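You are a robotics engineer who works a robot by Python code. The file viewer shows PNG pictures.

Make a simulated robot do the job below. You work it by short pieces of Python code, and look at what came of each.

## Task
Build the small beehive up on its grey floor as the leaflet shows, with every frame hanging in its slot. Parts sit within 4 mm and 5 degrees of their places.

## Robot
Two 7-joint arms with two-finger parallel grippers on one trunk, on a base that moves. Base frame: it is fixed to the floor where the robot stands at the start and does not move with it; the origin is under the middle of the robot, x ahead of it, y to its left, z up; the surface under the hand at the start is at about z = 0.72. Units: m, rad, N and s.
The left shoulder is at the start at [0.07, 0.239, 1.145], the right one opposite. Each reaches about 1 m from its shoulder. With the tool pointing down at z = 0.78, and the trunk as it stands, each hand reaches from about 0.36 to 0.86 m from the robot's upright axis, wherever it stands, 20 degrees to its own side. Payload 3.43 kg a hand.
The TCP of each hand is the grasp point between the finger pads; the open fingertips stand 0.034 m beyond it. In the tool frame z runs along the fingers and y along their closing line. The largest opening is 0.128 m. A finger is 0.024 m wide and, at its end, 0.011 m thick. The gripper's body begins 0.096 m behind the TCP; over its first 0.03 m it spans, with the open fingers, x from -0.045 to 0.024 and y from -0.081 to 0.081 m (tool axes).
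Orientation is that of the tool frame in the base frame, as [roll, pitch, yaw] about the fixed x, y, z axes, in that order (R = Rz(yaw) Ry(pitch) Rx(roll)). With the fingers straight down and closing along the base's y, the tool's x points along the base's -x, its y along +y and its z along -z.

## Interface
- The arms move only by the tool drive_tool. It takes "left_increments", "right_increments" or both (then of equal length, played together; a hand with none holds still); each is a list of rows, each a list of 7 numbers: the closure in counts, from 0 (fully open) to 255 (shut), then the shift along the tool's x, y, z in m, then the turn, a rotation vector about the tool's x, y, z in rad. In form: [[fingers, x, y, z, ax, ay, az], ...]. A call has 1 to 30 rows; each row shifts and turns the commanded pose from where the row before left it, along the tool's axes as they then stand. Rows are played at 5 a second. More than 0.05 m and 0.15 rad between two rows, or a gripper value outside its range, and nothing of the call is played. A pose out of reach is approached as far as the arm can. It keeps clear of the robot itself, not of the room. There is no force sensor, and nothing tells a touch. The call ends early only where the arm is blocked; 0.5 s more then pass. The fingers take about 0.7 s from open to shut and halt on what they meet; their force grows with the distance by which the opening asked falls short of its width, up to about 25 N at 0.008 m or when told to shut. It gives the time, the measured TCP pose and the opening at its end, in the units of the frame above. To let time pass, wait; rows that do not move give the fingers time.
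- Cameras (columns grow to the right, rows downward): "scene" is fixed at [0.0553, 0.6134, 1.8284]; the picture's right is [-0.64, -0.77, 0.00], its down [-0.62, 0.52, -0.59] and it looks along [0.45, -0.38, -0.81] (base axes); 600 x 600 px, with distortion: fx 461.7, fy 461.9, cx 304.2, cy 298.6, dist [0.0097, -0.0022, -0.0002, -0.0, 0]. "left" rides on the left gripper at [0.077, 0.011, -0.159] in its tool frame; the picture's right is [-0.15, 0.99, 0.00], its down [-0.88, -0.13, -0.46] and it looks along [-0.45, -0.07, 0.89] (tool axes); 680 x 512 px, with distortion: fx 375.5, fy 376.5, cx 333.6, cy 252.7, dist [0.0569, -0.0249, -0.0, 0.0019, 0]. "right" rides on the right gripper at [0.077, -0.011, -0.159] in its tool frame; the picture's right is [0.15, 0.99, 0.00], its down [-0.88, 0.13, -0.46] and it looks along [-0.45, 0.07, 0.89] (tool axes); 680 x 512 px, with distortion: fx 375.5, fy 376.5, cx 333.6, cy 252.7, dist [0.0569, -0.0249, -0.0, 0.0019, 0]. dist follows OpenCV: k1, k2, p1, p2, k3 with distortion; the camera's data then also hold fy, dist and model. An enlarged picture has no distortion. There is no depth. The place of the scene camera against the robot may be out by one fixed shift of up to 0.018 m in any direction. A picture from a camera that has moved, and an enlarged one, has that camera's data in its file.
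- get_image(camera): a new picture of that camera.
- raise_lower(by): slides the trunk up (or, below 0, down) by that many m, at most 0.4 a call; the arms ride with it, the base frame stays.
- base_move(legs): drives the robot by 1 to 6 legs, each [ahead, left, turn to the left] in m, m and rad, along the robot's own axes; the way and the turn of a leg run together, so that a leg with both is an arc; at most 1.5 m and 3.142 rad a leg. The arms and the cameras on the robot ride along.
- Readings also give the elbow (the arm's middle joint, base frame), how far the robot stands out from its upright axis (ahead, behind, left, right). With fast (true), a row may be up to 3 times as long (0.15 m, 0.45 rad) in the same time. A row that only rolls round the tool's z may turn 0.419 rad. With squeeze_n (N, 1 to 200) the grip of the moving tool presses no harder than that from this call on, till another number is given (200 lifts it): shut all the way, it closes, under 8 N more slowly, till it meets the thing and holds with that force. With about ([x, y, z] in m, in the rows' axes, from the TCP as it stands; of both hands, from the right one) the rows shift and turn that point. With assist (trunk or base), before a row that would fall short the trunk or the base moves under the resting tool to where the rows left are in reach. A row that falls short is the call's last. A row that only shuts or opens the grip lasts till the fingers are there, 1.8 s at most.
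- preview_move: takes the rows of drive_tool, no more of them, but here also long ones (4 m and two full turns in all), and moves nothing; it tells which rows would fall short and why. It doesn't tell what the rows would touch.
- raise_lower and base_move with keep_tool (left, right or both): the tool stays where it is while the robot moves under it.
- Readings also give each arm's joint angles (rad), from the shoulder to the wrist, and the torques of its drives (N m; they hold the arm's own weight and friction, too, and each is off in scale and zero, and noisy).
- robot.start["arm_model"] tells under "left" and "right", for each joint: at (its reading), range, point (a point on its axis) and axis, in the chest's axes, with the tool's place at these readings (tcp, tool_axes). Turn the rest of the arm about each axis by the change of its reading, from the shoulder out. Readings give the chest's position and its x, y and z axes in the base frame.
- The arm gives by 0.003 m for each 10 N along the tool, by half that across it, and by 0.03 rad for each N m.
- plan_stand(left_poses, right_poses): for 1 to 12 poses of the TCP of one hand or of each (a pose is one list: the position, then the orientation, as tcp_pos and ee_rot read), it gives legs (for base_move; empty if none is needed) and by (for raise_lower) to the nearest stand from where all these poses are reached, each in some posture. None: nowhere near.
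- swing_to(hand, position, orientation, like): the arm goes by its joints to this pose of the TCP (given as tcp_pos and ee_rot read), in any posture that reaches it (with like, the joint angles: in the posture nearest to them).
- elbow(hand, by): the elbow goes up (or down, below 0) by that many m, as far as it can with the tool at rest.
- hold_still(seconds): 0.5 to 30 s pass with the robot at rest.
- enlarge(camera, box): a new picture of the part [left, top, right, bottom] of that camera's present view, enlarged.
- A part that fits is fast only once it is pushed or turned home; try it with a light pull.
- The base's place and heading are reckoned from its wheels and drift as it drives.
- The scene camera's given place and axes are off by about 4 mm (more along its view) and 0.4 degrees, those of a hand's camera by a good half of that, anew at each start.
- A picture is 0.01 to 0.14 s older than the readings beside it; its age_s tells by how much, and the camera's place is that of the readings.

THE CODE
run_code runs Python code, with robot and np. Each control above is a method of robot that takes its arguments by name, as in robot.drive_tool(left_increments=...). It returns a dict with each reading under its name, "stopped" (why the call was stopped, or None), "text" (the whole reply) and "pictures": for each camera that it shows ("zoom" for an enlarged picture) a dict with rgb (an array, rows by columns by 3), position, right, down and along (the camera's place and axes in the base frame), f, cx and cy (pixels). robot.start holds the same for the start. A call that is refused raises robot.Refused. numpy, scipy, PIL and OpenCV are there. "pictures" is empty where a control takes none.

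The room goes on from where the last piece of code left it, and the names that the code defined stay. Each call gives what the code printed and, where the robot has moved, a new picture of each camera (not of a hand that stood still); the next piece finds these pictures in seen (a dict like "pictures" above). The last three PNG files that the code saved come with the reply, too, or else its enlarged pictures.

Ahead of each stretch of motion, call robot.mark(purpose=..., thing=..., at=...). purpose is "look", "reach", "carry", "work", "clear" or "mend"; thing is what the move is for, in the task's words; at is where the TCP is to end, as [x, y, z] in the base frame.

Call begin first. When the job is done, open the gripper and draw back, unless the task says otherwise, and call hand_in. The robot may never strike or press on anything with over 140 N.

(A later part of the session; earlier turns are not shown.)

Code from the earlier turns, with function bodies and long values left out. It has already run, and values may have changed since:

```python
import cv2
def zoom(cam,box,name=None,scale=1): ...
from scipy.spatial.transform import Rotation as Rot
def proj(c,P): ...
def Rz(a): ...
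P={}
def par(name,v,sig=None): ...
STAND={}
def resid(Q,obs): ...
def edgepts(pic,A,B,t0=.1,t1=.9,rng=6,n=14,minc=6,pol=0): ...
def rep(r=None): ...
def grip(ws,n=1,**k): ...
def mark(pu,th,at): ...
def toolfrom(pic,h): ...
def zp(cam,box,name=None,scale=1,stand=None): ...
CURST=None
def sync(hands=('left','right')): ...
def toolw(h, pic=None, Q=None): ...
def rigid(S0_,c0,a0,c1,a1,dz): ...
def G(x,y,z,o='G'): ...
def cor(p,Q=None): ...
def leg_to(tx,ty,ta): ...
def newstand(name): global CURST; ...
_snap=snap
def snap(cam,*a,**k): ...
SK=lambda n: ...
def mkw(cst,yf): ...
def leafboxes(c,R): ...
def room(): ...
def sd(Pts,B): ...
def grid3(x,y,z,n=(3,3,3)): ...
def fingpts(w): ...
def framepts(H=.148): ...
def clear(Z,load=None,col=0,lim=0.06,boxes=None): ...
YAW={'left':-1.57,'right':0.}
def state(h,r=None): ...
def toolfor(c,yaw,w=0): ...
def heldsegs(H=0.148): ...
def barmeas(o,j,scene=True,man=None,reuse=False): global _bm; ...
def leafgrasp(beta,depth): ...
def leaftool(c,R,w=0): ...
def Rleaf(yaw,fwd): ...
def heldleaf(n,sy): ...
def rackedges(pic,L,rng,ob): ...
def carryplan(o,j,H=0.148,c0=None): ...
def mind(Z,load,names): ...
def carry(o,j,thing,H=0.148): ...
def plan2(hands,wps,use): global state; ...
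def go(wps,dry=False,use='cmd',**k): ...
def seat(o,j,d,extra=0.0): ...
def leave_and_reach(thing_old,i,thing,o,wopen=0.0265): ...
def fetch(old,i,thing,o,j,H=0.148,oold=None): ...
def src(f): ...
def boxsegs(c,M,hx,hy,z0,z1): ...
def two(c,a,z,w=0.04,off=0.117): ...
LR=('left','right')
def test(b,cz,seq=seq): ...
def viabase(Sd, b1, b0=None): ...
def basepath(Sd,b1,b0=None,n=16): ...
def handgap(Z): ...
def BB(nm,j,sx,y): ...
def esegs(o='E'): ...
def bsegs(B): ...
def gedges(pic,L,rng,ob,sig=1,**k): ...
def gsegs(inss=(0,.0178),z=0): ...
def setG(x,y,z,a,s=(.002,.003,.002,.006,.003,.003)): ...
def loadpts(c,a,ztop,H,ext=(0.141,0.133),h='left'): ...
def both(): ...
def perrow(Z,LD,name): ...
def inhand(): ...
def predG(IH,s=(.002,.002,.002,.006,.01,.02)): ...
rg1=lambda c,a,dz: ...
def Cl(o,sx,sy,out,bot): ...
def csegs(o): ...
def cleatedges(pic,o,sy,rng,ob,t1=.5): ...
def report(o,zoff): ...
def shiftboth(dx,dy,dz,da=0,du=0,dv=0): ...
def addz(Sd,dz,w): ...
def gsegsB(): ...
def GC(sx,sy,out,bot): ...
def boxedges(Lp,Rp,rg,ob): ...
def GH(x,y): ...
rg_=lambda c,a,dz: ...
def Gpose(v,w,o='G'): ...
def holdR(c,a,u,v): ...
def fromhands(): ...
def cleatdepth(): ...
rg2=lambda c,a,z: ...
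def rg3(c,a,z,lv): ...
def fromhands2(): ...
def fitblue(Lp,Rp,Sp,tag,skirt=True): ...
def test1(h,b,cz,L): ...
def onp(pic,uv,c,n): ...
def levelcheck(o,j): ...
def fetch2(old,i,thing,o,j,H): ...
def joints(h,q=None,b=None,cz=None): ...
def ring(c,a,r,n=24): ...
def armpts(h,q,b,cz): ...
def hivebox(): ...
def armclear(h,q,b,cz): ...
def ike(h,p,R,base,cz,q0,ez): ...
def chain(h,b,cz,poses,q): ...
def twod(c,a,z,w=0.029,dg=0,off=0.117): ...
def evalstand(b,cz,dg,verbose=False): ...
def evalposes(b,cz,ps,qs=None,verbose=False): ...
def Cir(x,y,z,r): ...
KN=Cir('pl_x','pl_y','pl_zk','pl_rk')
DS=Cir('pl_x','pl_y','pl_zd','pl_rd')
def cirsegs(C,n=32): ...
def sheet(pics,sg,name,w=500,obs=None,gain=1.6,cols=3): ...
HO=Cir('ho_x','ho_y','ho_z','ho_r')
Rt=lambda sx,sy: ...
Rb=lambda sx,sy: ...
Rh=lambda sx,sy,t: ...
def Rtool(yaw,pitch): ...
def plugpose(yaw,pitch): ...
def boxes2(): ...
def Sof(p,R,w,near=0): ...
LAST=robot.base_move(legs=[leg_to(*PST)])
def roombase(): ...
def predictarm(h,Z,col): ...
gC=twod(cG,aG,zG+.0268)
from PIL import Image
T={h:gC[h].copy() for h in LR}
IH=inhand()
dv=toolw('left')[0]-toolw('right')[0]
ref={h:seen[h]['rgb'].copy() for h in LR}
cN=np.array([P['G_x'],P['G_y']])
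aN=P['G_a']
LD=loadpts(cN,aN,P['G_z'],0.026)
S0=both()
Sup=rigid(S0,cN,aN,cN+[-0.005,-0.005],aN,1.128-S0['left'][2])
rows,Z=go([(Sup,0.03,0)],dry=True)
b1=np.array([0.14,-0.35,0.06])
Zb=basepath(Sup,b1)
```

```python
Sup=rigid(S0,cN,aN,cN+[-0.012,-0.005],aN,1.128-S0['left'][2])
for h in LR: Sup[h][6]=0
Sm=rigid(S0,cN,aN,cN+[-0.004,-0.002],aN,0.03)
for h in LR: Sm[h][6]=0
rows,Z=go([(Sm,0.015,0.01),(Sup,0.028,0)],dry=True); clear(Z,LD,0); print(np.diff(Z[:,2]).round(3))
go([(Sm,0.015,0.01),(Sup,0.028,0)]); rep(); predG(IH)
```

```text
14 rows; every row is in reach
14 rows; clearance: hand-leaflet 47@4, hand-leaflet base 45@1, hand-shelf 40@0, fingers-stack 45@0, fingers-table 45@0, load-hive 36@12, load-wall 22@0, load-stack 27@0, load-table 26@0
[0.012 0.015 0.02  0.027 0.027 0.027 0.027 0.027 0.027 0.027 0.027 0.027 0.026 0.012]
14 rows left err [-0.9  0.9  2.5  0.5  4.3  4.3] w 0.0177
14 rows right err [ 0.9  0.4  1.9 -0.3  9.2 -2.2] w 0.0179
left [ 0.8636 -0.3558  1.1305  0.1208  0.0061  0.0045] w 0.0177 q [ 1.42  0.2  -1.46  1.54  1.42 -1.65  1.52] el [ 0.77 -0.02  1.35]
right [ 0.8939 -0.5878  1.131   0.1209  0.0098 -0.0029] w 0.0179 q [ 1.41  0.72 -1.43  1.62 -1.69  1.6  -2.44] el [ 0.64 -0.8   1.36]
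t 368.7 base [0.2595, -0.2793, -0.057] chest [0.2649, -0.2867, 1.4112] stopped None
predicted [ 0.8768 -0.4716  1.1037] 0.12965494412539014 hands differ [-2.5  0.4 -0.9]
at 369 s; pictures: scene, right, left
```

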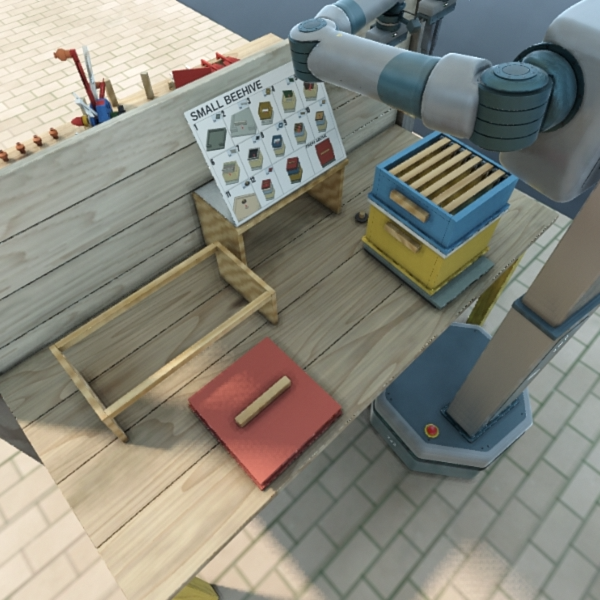

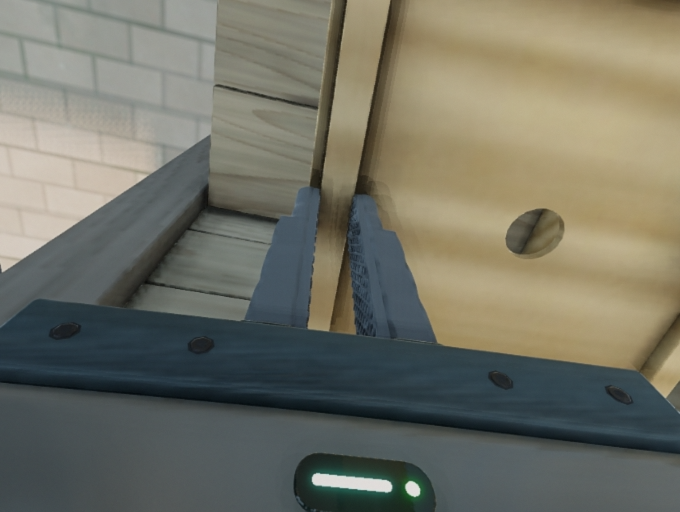

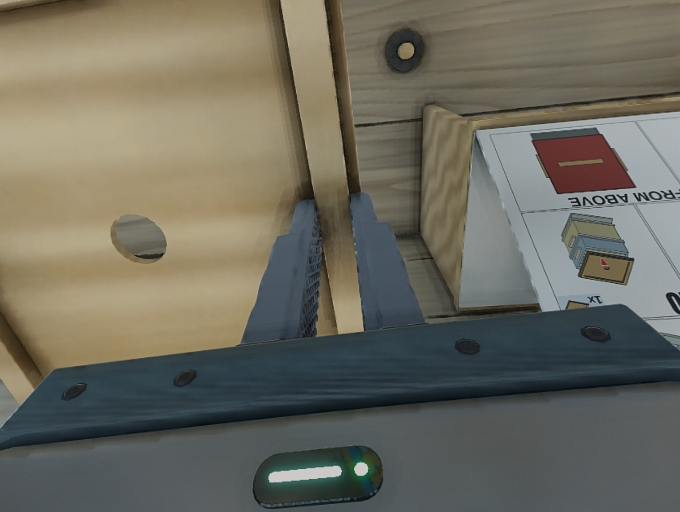

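```python
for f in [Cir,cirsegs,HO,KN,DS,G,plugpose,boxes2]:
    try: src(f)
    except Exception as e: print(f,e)
pl=seen['left']; pr=seen['right']
for h in LR:
    a=np.concatenate([ref[h][150:300,260:420],seen[h]['rgb'][150:300,260:420]],1)
    Image.fromarray(cv2.resize((a*1.4).clip(0,255).astype(np.uint8),None,fx=4,fy=4,interpolation=cv2.INTER_CUBIC)).save(h+'cmp.png')
```

```text
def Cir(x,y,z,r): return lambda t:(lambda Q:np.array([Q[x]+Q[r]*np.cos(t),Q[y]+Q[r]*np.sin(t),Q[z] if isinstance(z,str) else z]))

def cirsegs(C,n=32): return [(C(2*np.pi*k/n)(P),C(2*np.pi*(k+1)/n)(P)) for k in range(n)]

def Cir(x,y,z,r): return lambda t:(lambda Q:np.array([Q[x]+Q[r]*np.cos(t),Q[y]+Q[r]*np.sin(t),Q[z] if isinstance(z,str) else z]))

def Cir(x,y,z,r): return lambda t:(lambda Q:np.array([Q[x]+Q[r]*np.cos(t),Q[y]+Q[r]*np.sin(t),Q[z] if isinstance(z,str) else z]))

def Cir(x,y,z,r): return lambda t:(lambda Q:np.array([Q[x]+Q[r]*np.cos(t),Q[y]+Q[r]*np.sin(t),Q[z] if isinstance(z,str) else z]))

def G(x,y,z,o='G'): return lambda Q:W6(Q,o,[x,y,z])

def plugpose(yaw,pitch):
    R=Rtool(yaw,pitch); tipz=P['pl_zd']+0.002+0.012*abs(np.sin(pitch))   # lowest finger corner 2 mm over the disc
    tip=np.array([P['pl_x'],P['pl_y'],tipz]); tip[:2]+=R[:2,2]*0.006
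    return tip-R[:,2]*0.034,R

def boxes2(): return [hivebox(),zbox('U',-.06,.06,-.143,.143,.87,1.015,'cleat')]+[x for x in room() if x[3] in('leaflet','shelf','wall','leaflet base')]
at 369 s; pictures: leftcmp.png, rightcmp.png
```

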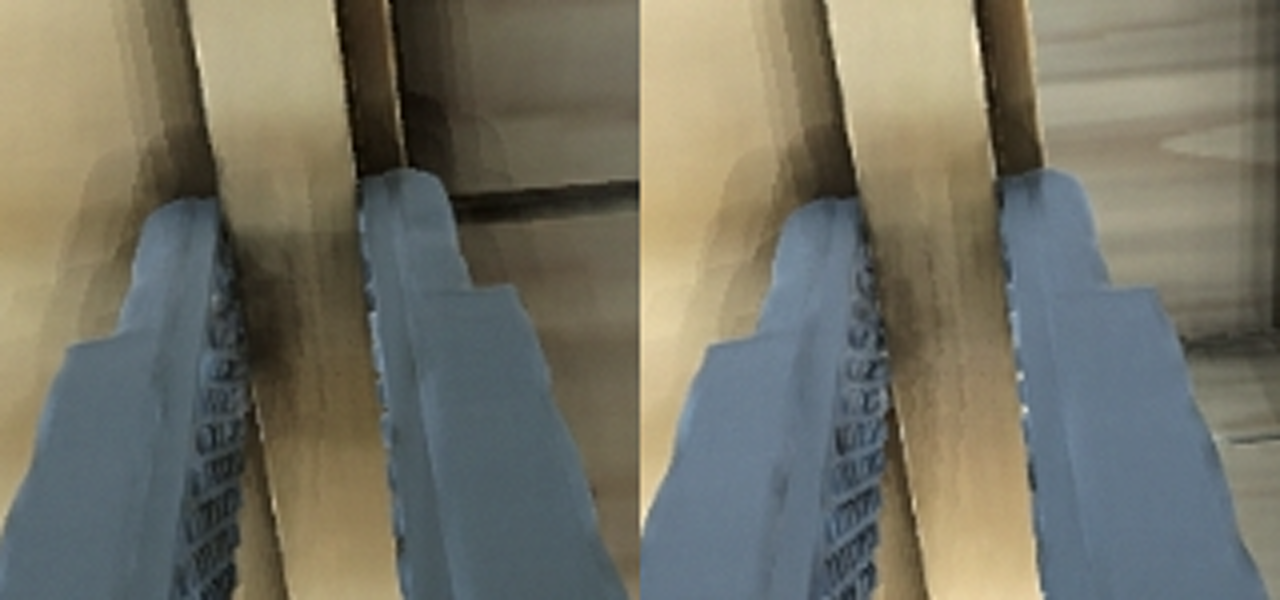

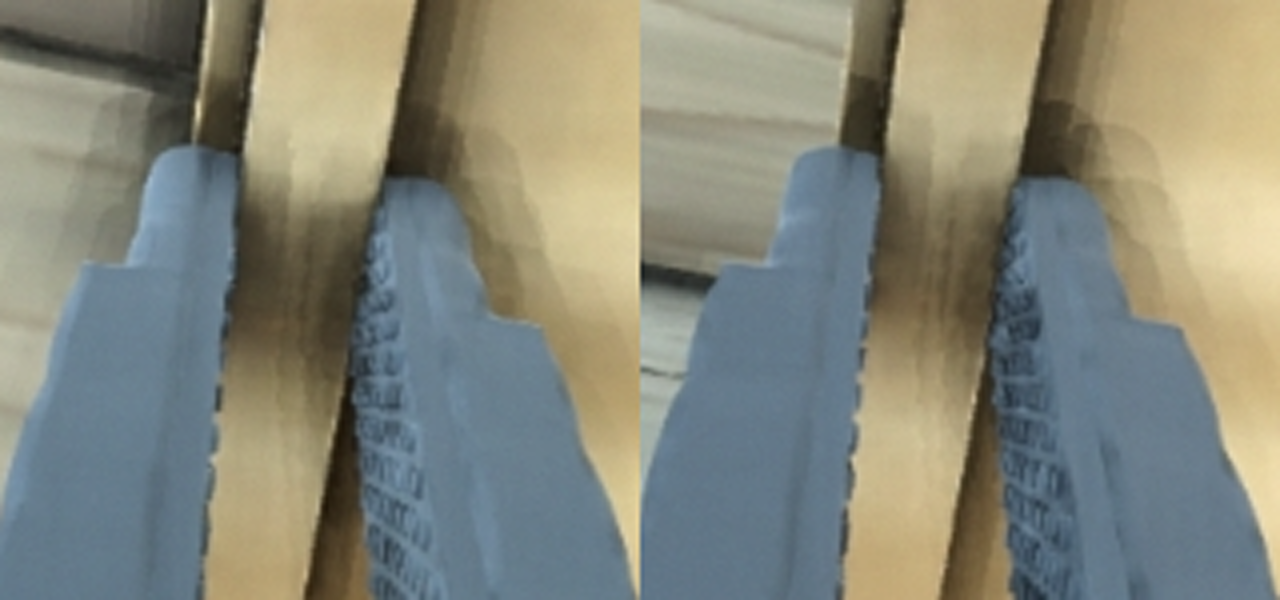

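```python
def cmpbox(h,box,fx=8):
    x0,y0,x1,y1=box
    a=np.concatenate([ref[h][y0:y1,x0:x1],seen[h]['rgb'][y0:y1,x0:x1]],1)
    return cv2.resize((a*1.3).clip(0,255).astype(np.uint8),None,fx=fx,fy=fx,interpolation=cv2.INTER_CUBIC)
A=np.concatenate([cmpbox('left',(98,200,178,280)),cmpbox('right',(496,195,576,275))],0)
for k in range(0,A.shape[0],80): A[k,::4]=[255,0,255]
for k in range(0,A.shape[1],80): A[::4,k]=[255,0,255]
Image.fromarray(A).save('a.png')
A=np.concatenate([cmpbox('left',(0,0,120,40),5),cmpbox('left',(0,300,120,420),5),cmpbox('right',(560,280,680,400),5)],0)
for k in range(0,A.shape[0],50): A[k,::4]=[255,0,255]
for k in range(0,A.shape[1],50): A[::4,k]=[255,0,255]
Image.fromarray(A).save('b.png')
```

```text
at 369 s; pictures: a.png, b.png
```

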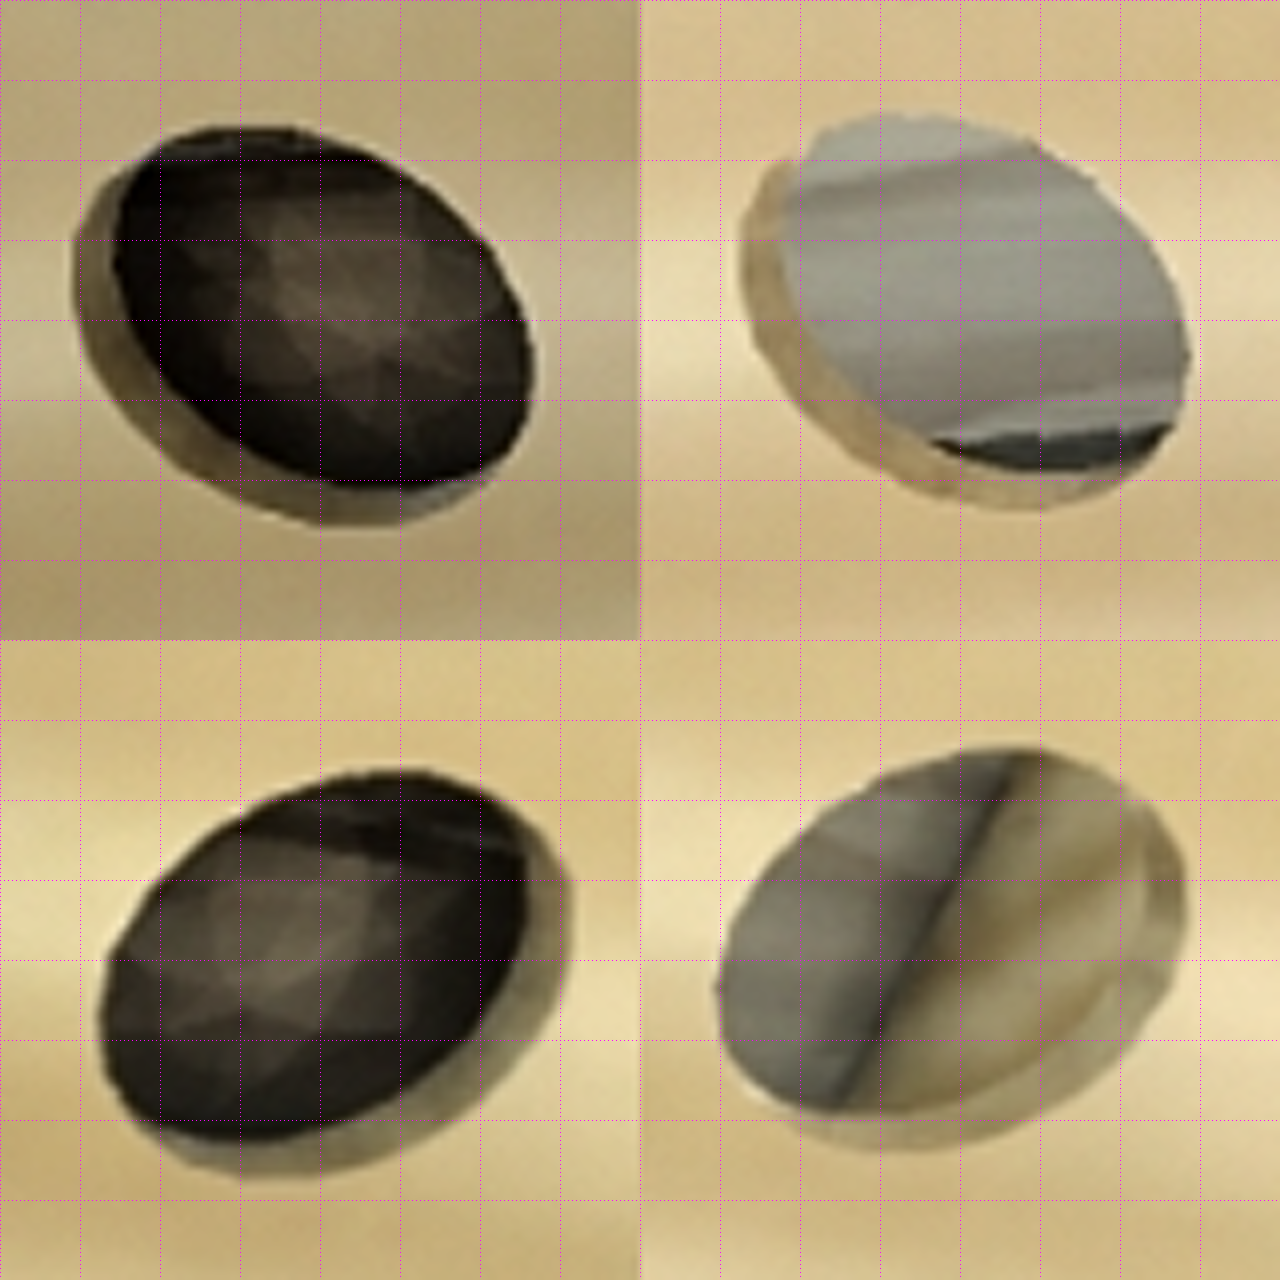

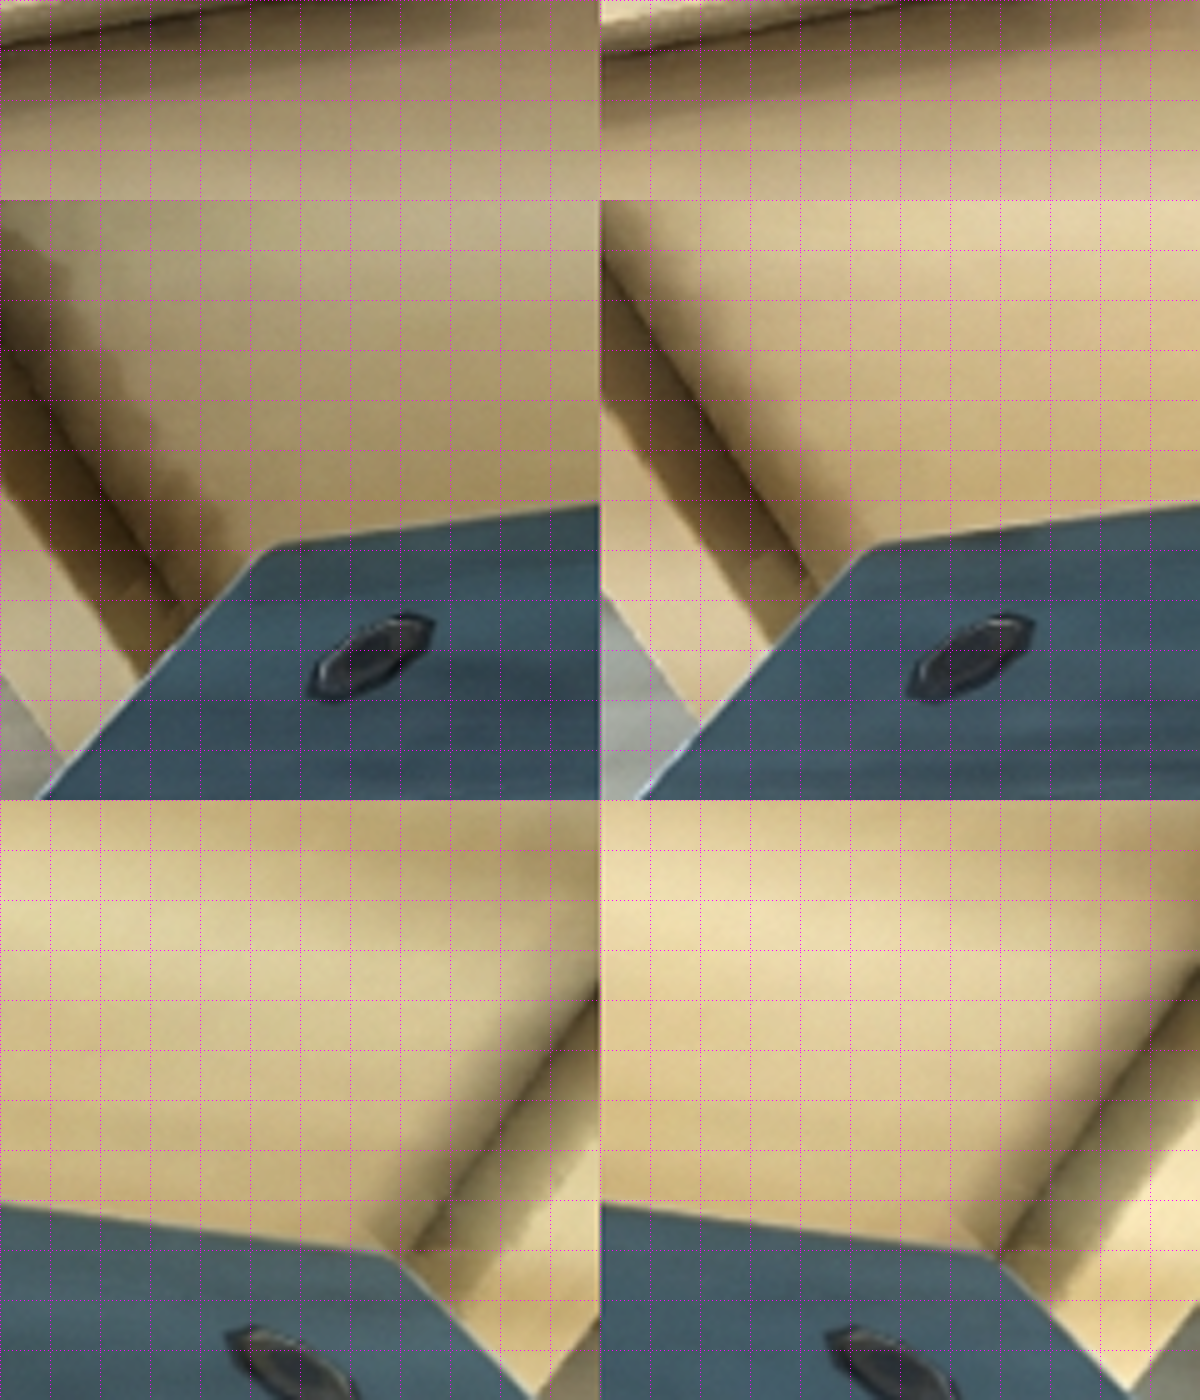

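```python
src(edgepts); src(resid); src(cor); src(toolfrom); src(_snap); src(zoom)
NOW={h:snap(h) for h in LR}
print({h:{k:v for k,v in NOW[h].items() if k not in('rgb',)} for h in LR})
for h in LR: print(h,np.abs(NOW[h]['rgb'].astype(float)-seen[h]['rgb']).mean())
print(LAST['text'])
```

```text
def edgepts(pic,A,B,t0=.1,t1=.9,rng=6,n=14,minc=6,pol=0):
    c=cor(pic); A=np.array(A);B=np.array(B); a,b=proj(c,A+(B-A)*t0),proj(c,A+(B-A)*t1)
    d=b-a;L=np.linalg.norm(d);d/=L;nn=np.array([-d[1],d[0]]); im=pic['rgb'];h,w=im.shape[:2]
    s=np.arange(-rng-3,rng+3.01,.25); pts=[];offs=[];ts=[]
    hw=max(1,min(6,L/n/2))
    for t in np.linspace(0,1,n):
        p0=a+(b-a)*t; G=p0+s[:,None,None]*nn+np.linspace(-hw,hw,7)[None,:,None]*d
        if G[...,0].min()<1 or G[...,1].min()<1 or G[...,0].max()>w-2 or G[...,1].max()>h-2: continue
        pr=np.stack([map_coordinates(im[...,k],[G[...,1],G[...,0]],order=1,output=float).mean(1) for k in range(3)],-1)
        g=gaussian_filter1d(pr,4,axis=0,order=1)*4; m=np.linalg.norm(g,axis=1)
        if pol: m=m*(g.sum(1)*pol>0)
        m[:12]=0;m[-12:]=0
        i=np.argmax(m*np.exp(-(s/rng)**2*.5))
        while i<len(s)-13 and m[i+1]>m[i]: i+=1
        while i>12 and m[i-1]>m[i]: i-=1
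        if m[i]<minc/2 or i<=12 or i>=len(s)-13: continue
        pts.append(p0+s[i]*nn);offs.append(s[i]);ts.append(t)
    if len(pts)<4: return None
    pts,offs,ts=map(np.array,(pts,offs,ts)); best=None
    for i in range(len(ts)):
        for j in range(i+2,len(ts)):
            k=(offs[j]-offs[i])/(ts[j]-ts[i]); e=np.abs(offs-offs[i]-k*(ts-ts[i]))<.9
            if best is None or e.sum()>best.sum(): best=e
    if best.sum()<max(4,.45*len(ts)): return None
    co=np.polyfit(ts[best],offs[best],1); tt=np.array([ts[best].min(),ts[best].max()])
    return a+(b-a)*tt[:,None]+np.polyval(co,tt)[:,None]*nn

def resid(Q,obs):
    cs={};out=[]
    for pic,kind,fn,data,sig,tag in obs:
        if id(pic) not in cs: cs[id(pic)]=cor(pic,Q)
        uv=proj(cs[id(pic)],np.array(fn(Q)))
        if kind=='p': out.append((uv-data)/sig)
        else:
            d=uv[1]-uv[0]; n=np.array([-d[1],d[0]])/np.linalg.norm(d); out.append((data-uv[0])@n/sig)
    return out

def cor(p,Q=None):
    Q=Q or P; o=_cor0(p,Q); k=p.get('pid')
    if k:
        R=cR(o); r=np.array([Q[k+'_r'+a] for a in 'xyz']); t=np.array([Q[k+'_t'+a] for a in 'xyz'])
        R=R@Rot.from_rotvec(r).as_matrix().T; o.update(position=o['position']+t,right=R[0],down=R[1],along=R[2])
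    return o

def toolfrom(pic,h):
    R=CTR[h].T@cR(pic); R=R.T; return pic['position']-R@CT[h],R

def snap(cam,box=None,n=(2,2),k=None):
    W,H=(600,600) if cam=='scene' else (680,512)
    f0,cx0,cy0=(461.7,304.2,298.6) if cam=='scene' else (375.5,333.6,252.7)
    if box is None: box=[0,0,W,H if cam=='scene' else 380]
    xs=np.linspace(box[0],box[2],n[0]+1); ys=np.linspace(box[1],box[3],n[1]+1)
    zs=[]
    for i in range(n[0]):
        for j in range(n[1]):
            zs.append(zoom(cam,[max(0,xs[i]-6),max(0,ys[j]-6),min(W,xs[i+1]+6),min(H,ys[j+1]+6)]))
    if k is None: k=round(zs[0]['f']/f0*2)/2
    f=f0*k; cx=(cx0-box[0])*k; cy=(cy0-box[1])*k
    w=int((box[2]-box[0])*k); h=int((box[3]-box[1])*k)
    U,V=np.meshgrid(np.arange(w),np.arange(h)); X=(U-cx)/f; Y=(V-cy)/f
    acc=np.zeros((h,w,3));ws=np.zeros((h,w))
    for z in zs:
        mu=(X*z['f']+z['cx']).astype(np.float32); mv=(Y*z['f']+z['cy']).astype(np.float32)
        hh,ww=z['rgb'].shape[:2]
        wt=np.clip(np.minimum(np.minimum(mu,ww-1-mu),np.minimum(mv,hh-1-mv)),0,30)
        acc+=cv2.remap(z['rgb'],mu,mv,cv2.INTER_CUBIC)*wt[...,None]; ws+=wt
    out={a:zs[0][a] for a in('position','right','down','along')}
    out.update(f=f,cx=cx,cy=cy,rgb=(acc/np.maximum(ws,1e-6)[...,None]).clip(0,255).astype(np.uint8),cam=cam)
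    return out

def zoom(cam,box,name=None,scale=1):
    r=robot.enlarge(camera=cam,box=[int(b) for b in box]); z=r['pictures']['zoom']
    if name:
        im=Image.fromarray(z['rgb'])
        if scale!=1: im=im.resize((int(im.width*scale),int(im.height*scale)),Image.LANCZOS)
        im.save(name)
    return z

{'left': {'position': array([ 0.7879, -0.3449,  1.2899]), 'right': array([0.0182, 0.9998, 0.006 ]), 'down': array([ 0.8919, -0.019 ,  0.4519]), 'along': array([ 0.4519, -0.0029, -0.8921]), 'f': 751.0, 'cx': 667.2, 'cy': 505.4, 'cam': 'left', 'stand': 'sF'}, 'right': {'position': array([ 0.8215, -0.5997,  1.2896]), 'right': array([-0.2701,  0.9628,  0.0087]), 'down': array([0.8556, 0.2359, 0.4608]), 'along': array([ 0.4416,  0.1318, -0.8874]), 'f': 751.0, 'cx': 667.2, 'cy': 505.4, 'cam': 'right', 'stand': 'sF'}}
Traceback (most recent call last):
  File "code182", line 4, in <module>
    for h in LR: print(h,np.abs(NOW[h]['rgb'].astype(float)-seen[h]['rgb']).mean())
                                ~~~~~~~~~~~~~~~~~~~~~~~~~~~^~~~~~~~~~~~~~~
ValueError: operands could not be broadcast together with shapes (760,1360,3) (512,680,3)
at 369 s; pictures: 1099_zoom.png, 1100_zoom.png, 1101_zoom.png
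```

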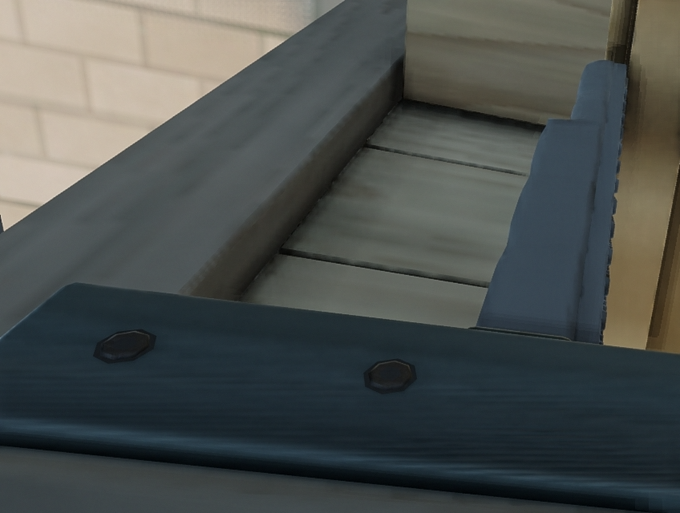

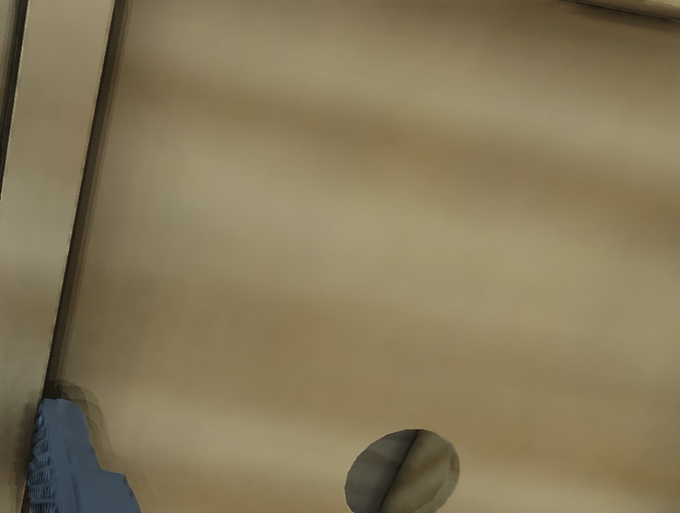

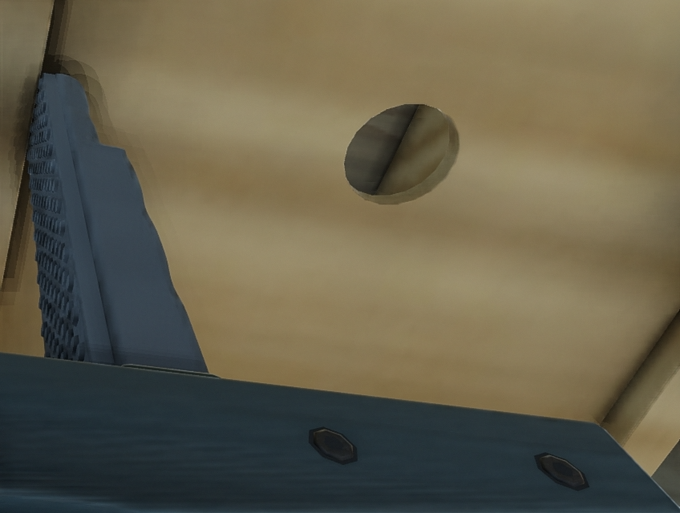

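```python
from scipy.ndimage import map_coordinates, gaussian_filter1d
from scipy.optimize import least_squares
print({k:round(float(P[k]),4) for k in P if k.startswith(('ho','pl_','HO'))})
def holepts(pic,pose,zp_=-0.0105,r=0.016,rng=3):
    c=cor(pic); c0,R0=pose; out=[]; im=pic['rgb'].astype(float)
    ctr=proj(c,c0+R0@[0,0,zp_])
    for t in np.linspace(0,2*np.pi,40,endpoint=False):
        p=proj(c,c0+R0@[r*np.cos(t),r*np.sin(t),zp_]); p2=proj(c,c0+R0@[r*np.cos(t+.01),r*np.sin(t+.01),zp_]); d=(p2-p)/np.linalg.norm(p2-p); n=np.array([-d[1],d[0]]); n*=np.sign(n@(p-ctr))
        s=np.arange(-rng-4,rng+6.01,.1); Gd=p+s[:,None]*n
        pr=np.stack([map_coordinates(im[...,k],[Gd[:,1],Gd[:,0]],order=1) for k in range(3)],-1)
        bg=pr[-15:].mean(0); dd=np.linalg.norm(pr-bg,axis=1)
        i=len(s)-16
        while i>0 and dd[i]<22: i-=1
        if i<15: continue
        lvl=dd[max(0,i-18):i+1].max()/2; j=min(len(s)-1,i+15)
        while dd[j]<lvl: j-=1
        out.append((t,p+s[j]*n))
    return out
def fit_inhand(h,pic,show=None):
    p,R=toolw(h,pic); c0=p+R@IH[h][0]; R0=R@IH[h][1]; c=cor(pic); hx,hy=P['hx'],P['hy']; sg=1 if h=='left' else -1
    x=np.zeros(6)
    for it in range(2):
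        cc=c0+x[:3]; RR=Rot.from_rotvec(x[3:]).as_matrix()@R0
        Ls=[((-.10,sg*hy,0),(-.02,sg*hy,0)),((-.10,sg*(hy-.0178),0),(-.02,sg*(hy-.0178),0)),((.03,sg*(hy-.0178),0),(.11,sg*(hy-.0178),0)),((.03,-sg*(hy-.0178),0),(.11,-sg*(hy-.0178),0)),((-hx+.0178,-.05,0),(-hx+.0178,.05,0))]
        E=[]
        for A,B in Ls:
            e=edgepts(pic,cc+RR@A,cc+RR@B,0,1,3,n=30)
            if e is not None: E.append((np.array(A),np.array(B),e))
        H=holepts(pic,(cc,RR))
        def f(x):
            cc=c0+x[:3]; RR=Rot.from_rotvec(x[3:]).as_matrix()@R0; o=[]
            for A,B,e in E:
                ts=np.linspace(-.2,1.2,30); uv=proj(c,cc+(A+(B-A)*ts[:,None])@RR.T)
                for q in e:
                    k=min(np.argmin(np.linalg.norm(uv-q,axis=1)),28); d=uv[k+1]-uv[k]; o.append((q-uv[k])@np.array([-d[1],d[0]])/np.linalg.norm(d)*2)
            for t,q in H:
                a=proj(c,cc+RR@[.016*np.cos(t),.016*np.sin(t),-.0105]); b=proj(c,cc+RR@[.016*np.cos(t+.01),.016*np.sin(t+.01),-.0105]); d=b-a; o.append((q-a)@np.array([-d[1],d[0]])/np.linalg.norm(d))
            return np.r_[o,x[:3]/.005,x[3:]/.02]
        r=least_squares(f,x,loss='soft_l1',x_scale=.01); x=r.x
    cc=c0+x[:3]; RR=Rot.from_rotvec(x[3:]).as_matrix()@R0
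    g=R.T@(cc+RR@[0,sg*(hy-.009),0]-p)
    print(h,len(E),'edges',len(H),'hole pts rms',np.sqrt(np.mean(r.fun**2)).round(2),'rim point in tool mm',(g*1000).round(2),'depth',round((0.034-g[2])*1000,2),'rot',(R.T@x[3:]*1000).round(1),'hole',(R.T@(cc+RR@[0,0,-.0105]-p)*1000).round(1))
    return cc,RR
for h in LR:
    a=dict(seen[h]); a['cam']=h; a['stand']=CURST; b=dict(a); b['rgb']=ref[h]
    fit_inhand(h,b); fit_inhand(h,a)
    n=robot.get_image(camera=h)['pictures'][h]; n['cam']=h; n['stand']=CURST; fit_inhand(h,n)
print(LAST['text'])
```

```text
{'pl_x': 0.7808, 'pl_y': -0.2593, 'pl_zk': 0.743, 'pl_rk': 0.009, 'pl_zd': 0.7252, 'pl_rd': 0.023, 'ho_x': 0.8897, 'ho_y': -0.4661, 'ho_z': 0.7307, 'ho_r': 0.014}
left 4 edges 40 hole pts rms 0.27 rim point in tool mm [ 0.75 -0.17 25.9 ] depth 8.1 rot [-6.8  3.   0.8] hole [   0.9 -117.    37. ]
left 4 edges 40 hole pts rms 0.44 rim point in tool mm [ 0.96 -0.16 24.97] depth 9.03 rot [-35.6   4.3  -1.4] hole [   0.9 -116.6   39.4]
left 4 edges 40 hole pts rms 0.44 rim point in tool mm [ 0.92 -0.17 25.04] depth 8.96 rot [-35.2   4.5  -1.2] hole [   0.9 -116.7   39.4]
right 4 edges 40 hole pts rms 0.39 rim point in tool mm [ 0.33 -0.13 27.42] depth 6.58 rot [ 2.9 13.7 -1.4] hole [  0.4 116.7  38.6]
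right 4 edges 40 hole pts rms 0.43 rim point in tool mm [ 0.43 -0.09 34.03] depth -0.03 rot [-19.1   7.4  -1.9] hole [  0.5 117.   42.7]
right 4 edges 40 hole pts rms 0.42 rim point in tool mm [ 0.75 -0.16 32.98] depth 1.02 rot [-12.  -4.  -1.] hole [  0.6 116.8  42.5]
t: 368.7
left_tcp_pos: [0.8662, -0.3455, 1.13]
left_ee_rot: [3.136, -0.003, -3.013]
left_grip_width: 0.0177
left_joint angles: [1.419, 0.202, -1.464, 1.545, 1.415, -1.646, 1.515]
left_joint torques: [30.44, 3.3, 8.65, 0.51, 0.04, -1.58, -0.08]
left_elbow: [0.7672, -0.0212, 1.35]
right_tcp_pos: [0.8949, -0.5768, 1.1303]
right_ee_rot: [3.134, 0.001, -3.015]
right_grip_width: 0.0179
right_joint angles: [1.408, 0.719, -1.428, 1.621, -1.689, 1.6, -2.436]
right_joint torques: [26.41, 7.02, 9.94, -0.73, -1.12, 1.29, 0.07]
right_elbow: [0.6386, -0.8036, 1.3632]
left joints allow a turn about the tool's z of: [4.363, -1.571]
right joints allow a turn about the tool's z of: [5.585, -0.524]
trunk travel left (down, up): [-0.892, 0.048]
robot x, y, heading: [0.2595, -0.2793, -0.057]
stands out: [0.708, 0.299, 0.36, 0.577]
chest position: [0.2649, -0.2867, 1.4112]
chest axes: [[0.9982, -0.0594, -0.0049], [0.0594, 0.9982, 0.0012], [0.0048, -0.0015, 1.0]]
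at 369 s; pictures: none, as the robot has not moved
```

```python
print([r[0] for r in rows['right']], [r[0] for r in rows['left']])
REFOB={}
def feats(h):
    hx,hy=P['hx'],P['hy']; sg=1 if h=='left' else -1
    return [((-.10,sg*hy,0),(-.02,sg*hy,0)),((-.10,sg*(hy-.0178),0),(-.02,sg*(hy-.0178),0)),((.04,sg*(hy-.0178),0),(.11,sg*(hy-.0178),0)),((.0,-sg*(hy-.0178),0),(.11,-sg*(hy-.0178),0)),((.0,-sg*(hy-.0178),-.0105),(.11,-sg*(hy-.0178),-.0105)),((-hx+.0178,-.11,0),(-hx+.0178,.11,0))]
def meas(h,pic,cc,RR,rng=3):
    E={}
    for k,(A,B) in enumerate(feats(h)):
        if k==4: continue
        e=edgepts(pic,cc+RR@A,cc+RR@B,0,1,rng,n=40)
        if e is not None: E[k]=e
    return E,holepts(pic,(cc,RR))
def res_(h,c,M,cc,RR):
    E,H=M; F=feats(h); o={}
    for k,e in E.items():
        A,B=map(np.array,F[k]); ts=np.linspace(-.2,1.2,30); uv=proj(c,cc+(A+(B-A)*ts[:,None])@RR.T); v=[]
        for q in e:
            j=min(np.argmin(np.linalg.norm(uv-q,axis=1)),28); d=uv[j+1]-uv[j]; v.append((q-uv[j])@np.array([-d[1],d[0]])/np.linalg.norm(d))
        o[k]=np.array(v)
    for t,q in H:
        a=proj(c,cc+RR@[.016*np.cos(t),.016*np.sin(t),-.0105]); b=proj(c,cc+RR@[.016*np.cos(t+.01),.016*np.sin(t+.01),-.0105]); d=b-a; o[('h',round(t,3))]=np.array([(q-a)@np.array([-d[1],d[0]])/np.linalg.norm(d)])
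    return o
def rawpic(h):
    n=robot.get_image(camera=h)['pictures'][h]; n['cam']=h; n['stand']=CURST; return n
R0_={}
for h in LR:
    b=rawpic(h); b['rgb']=ref[h]; p,R=toolw(h,b); cc,RR=p+R@IH[h][0],R@IH[h][1]
    R0_[h]=res_(h,cor(b),meas(h,b,cc,RR),cc,RR); print(h,{k:v.round(1) for k,v in R0_[h].items() if not isinstance(k,tuple)})
def slipfit(x0=None):
    pics={h:rawpic(h) for h in LR}; T={h:toolw(h,pics[h]) for h in LR}; cs={h:cor(pics[h]) for h in LR}
    c0=np.mean([T[h][0]+T[h][1]@IH[h][0] for h in LR],0); dv=T['left'][0]-T['right'][0]; Rb_=Rz(np.arctan2(-dv[0],dv[1])+IH['da'])
    x=np.zeros(6) if x0 is None else np.array(x0,float)
    pose=lambda x:(c0+Rb_@x[:3],Rb_@Rot.from_rotvec(x[3:]).as_matrix())
    for it in range(2):
        M={h:meas(h,pics[h],*pose(x),rng=4 if it==0 else 3) for h in LR}
        def f(x,show=False):
            o=[]
            for h in LR:
                r=res_(h,cs[h],M[h],*pose(x))
                for k,v in r.items():
                    if k in R0_[h]: o+=list((v-R0_[h][k])*(.6 if isinstance(k,tuple) else (2 if k>=3 else 1)))
                if show: print(h,{k:(v-R0_[h][k]).round(1) for k,v in r.items() if not isinstance(k,tuple) and k in R0_[h]})
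            return np.array(o)
        r=least_squares(f,x,loss='soft_l1',x_scale=.01); x=r.x
    f(x,True); cc,RR=pose(x)
    for h,sg in(('left',1),('right',-1)):
        g=T[h][1].T@(cc+RR@[0,sg*(P['hy']-.009),0]-T[h][0]); print(h,'rim pt',(g*1000).round(2),'depth',round((0.034-g[2])*1000,2))
    print('x',(x*1000).round(1),'rms',np.sqrt(np.mean(r.fun**2)).round(2),'centre',cc.round(4)); return x,cc,RR
xs,cc,RR=slipfit([0,0,-.003,.026,0,0])
z1=zp('right',[280,165,400,255]); z2=zp('left',[280,165,400,255])
Image.fromarray((np.concatenate([z1['rgb'],z2['rgb']],1)*1.6).clip(0,255).astype(np.uint8)).save('a.png')
```

```text
[255.0, 255.0, 255.0, 255.0, 255.0, 255.0, 255.0, 255.0, 255.0, 255.0, 255.0, 255.0, 255.0, 255.0] [255.0, 255.0, 255.0, 255.0, 255.0, 255.0, 255.0, 255.0, 255.0, 255.0, 255.0, 255.0, 255.0, 255.0]
left {0: array([1.3, 1.1]), 1: array([1.6, 1.4]), 2: array([1.2, 1.1]), 3: array([-0.6, -0.6])}
right {0: array([0.4, 0.4]), 1: array([-0.2, -0.2]), 2: array([-0.1, -0. ]), 3: array([2.3, 0.4])}
left {0: array([-0.7, -1.1]), 1: array([-0.2, -0.5]), 2: array([-0.6, -0.7]), 3: array([0., 0.])}
right {0: array([0.3, 0.1]), 1: array([0.6, 0.4]), 2: array([0.2, 0.2]), 3: array([-2.2,  0.5])}
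left rim pt [ 0.27 -0.02 27.43] depth 6.57
right rim pt [ 2.99  0.08 34.28] depth -0.28
x [ 0.3 -0.1 -3.8 27.3  6.  -9.9] rms 0.86 centre [ 0.8771 -0.4717  1.0999]
at 369 s; pictures: a.png
```

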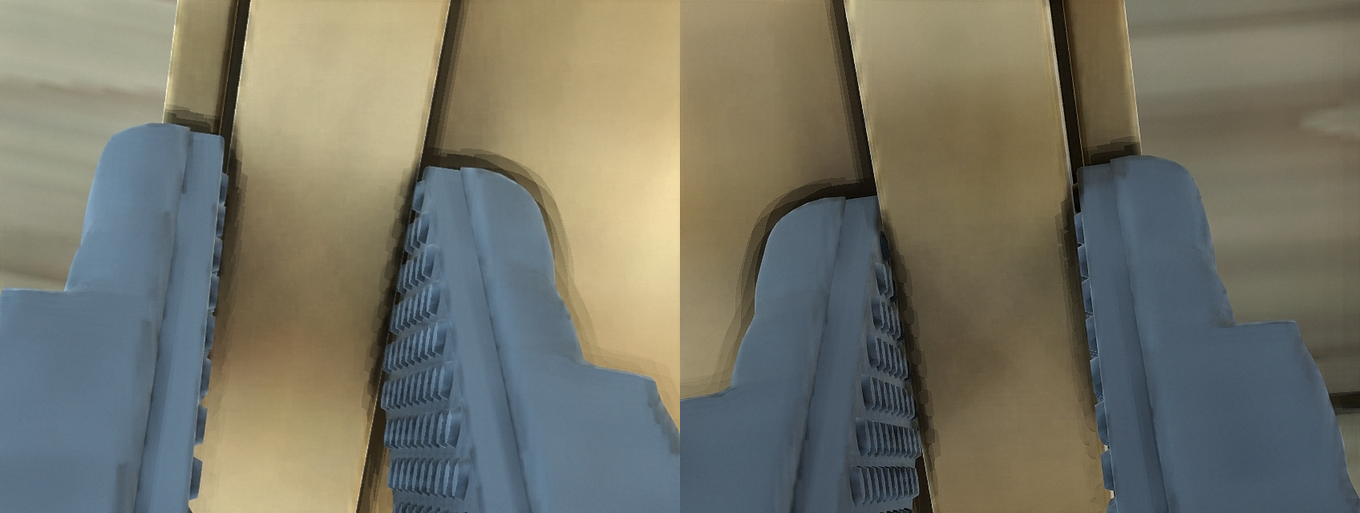

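```python
import linecache,re
keys=sorted([k for k in linecache.cache if re.match(r'code\d+',str(k))],key=lambda k:int(k[4:]))
print(len(keys),keys[:3],keys[-3:])
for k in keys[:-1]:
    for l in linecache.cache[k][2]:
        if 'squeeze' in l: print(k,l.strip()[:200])
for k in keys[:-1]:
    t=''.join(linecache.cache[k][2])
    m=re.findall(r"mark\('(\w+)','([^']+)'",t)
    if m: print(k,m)
```

```text
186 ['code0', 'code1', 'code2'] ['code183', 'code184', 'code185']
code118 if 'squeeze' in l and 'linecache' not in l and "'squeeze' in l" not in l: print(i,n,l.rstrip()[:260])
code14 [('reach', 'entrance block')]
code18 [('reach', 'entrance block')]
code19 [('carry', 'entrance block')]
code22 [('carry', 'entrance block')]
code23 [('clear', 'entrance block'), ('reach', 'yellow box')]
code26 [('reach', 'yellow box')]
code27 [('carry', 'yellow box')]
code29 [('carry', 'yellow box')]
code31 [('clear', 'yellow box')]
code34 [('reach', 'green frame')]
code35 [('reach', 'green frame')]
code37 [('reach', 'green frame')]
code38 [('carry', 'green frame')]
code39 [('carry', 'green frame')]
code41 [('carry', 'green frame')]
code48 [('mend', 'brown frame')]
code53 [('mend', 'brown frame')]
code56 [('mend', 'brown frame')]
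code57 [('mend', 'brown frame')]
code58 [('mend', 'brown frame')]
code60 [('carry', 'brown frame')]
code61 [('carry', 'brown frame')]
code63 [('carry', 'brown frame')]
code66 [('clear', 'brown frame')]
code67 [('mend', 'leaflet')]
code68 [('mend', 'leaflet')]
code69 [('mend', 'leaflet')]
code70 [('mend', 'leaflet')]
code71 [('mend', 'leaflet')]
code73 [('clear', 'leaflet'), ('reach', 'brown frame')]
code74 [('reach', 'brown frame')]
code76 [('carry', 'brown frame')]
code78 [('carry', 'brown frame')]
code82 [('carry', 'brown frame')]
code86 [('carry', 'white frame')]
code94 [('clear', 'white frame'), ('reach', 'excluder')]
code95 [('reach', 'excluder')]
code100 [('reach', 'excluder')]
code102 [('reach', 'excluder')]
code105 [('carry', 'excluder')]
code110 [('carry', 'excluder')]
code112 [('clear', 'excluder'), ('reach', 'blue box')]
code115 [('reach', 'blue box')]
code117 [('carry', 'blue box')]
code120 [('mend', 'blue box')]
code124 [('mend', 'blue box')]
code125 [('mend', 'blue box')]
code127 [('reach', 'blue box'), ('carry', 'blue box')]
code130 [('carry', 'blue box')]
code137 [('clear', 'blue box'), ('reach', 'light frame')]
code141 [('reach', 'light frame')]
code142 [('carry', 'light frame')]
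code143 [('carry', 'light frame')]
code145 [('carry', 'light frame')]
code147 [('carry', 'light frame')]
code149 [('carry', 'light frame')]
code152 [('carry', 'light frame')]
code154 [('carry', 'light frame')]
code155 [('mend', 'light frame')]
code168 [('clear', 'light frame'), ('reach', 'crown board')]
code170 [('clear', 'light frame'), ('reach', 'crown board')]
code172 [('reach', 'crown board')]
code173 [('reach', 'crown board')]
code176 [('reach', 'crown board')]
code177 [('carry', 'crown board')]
at 369 s; pictures: none, as the robot has not moved
```

```python
cN=cc[:2].copy(); aN=np.arctan2(RR[1,0],RR[0,0]); print(cN,aN,Rot.from_matrix(RR@Rz(-aN)).as_rotvec())
u,v,_=Rot.from_matrix(RR@Rz(-aN)).as_rotvec()
setG(*cc,aN); P['G_u']=u;P['G_v']=v
cT=np.array([P['U_x']-0.0005,P['U_y']]); aT=P['U_a']
rb,cz=roombase(); rb=np.array(rb); da=aT-aN
b1r=np.r_[cT+(Rz(da)@np.r_[rb[:2]-cN,0])[:2],rb[2]+da]; print('room base target',b1r)
d=Rz(-rb[2])@np.r_[b1r[:2]-rb[:2],0]; v_=Rz(-da/2)@d*((da/2)/np.sin(da/2)); leg=[float(v_[0]),float(v_[1]),float(da)]; print(leg)
LD=loadpts(cN,aN,cc[2],0.029)
Sd=both(); Zb=[]
for t in np.linspace(0,1,21):
    th=da*t; dd=Rz(rb[2])@Rz(th/2)@(v_*t)*(np.sin(th/2)/(th/2) if t else 1); b=np.r_[rb[:2]+dd[:2],rb[2]+th]
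    s=rigid(Sd,rb[:2],rb[2],b[:2],b[2],0); Zb.append(np.r_[s['left'],s['right']])
    if round(t*20)%4==0: print(t,b.round(3),armclear('left',np.array(LAST['left_joint angles']),tuple(b),cz)[0])
Zb=np.array(Zb); clear(Zb,LD,0,.1); clear(Zb,None,1,.1); print(Zb[-1].round(3))
print(perrow(Zb,LD,'leaflet'),perrow(Zb,LD,'hive'))
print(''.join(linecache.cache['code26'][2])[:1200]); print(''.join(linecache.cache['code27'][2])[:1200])
```

```text
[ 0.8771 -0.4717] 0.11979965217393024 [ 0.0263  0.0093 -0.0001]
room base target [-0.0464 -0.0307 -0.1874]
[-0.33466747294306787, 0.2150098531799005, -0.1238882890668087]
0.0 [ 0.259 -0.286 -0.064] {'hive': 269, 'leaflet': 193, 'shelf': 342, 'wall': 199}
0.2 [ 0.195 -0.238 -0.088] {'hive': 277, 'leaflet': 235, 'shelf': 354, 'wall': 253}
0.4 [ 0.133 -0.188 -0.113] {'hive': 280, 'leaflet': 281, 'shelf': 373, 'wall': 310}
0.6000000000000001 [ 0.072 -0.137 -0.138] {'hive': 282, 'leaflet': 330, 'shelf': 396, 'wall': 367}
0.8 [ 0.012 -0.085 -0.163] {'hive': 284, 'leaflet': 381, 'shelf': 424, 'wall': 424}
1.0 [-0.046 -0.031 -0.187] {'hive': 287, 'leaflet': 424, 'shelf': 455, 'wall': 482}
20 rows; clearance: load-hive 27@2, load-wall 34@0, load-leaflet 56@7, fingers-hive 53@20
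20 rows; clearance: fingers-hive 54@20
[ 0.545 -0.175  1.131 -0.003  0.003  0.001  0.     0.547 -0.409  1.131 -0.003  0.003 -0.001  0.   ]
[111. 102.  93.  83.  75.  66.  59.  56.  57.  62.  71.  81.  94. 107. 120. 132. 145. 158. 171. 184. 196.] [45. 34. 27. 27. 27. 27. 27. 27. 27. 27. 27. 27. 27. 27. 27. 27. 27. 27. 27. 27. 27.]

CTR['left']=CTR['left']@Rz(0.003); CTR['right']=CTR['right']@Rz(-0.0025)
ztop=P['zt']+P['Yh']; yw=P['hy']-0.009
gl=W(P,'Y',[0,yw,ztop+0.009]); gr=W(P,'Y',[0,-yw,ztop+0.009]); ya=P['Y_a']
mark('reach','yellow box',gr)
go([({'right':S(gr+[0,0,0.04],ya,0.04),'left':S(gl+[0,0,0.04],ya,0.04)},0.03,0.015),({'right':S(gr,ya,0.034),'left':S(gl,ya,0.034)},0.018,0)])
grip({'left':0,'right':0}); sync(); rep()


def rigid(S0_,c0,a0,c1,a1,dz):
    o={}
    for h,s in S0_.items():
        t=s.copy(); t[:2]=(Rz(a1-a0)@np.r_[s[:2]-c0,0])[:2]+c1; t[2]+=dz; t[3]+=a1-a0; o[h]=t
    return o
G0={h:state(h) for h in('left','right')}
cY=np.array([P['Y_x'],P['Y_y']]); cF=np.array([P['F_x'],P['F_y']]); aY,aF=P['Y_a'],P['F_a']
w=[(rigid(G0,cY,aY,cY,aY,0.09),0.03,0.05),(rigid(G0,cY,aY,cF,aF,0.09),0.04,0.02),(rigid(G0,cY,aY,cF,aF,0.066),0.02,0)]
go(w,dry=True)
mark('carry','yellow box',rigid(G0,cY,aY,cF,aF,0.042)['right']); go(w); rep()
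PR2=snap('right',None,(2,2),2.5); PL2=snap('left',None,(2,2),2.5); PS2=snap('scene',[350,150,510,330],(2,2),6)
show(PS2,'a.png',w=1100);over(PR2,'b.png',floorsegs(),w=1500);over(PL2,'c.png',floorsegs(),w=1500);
at 369 s; pictures: none, as the robot has not moved
```

```python
mark('carry','crown board',[0.545,-0.175,1.086])
old=CURST; oldP=[P[k] for k in SK(old)]; oldS=STAND[old].copy()
LAST=robot.base_move(legs=[leg]); newstand('sG')
# start from the old stand's drift
dd=Rz(oldP[2])@(STAND['sG']-oldS)+oldS-STAND['sG']; 
for k,v in zip(SK('sG'),(dd[0]+oldP[0],dd[1]+oldP[1],oldP[2])): par(k,v,0.008 if k[-1]!='a' else 0.015)
sync(); 
for h in LR: YAW[h]+=da
CMDR={h:toolw(h)[1] for h in LR}
rep()
```

```text
left [ 0.5534 -0.1763  1.1304 -0.0018  0.0046  0.0022] w 0.0177 q [ 1.42  0.2  -1.46  1.55  1.42 -1.64  1.52] el [0.5  0.17 1.35]
right [ 0.5535 -0.4124  1.1328 -0.0001  0.0075 -0.0033] w 0.0179 q [ 1.41  0.72 -1.43  1.62 -1.69  1.6  -2.44] el [ 0.27 -0.6   1.36]
t 371.6 base [-0.042, -0.0346, -0.183] chest [-0.0353, -0.0367, 1.4113] stopped None
at 372 s; pictures: scene, right, left
```

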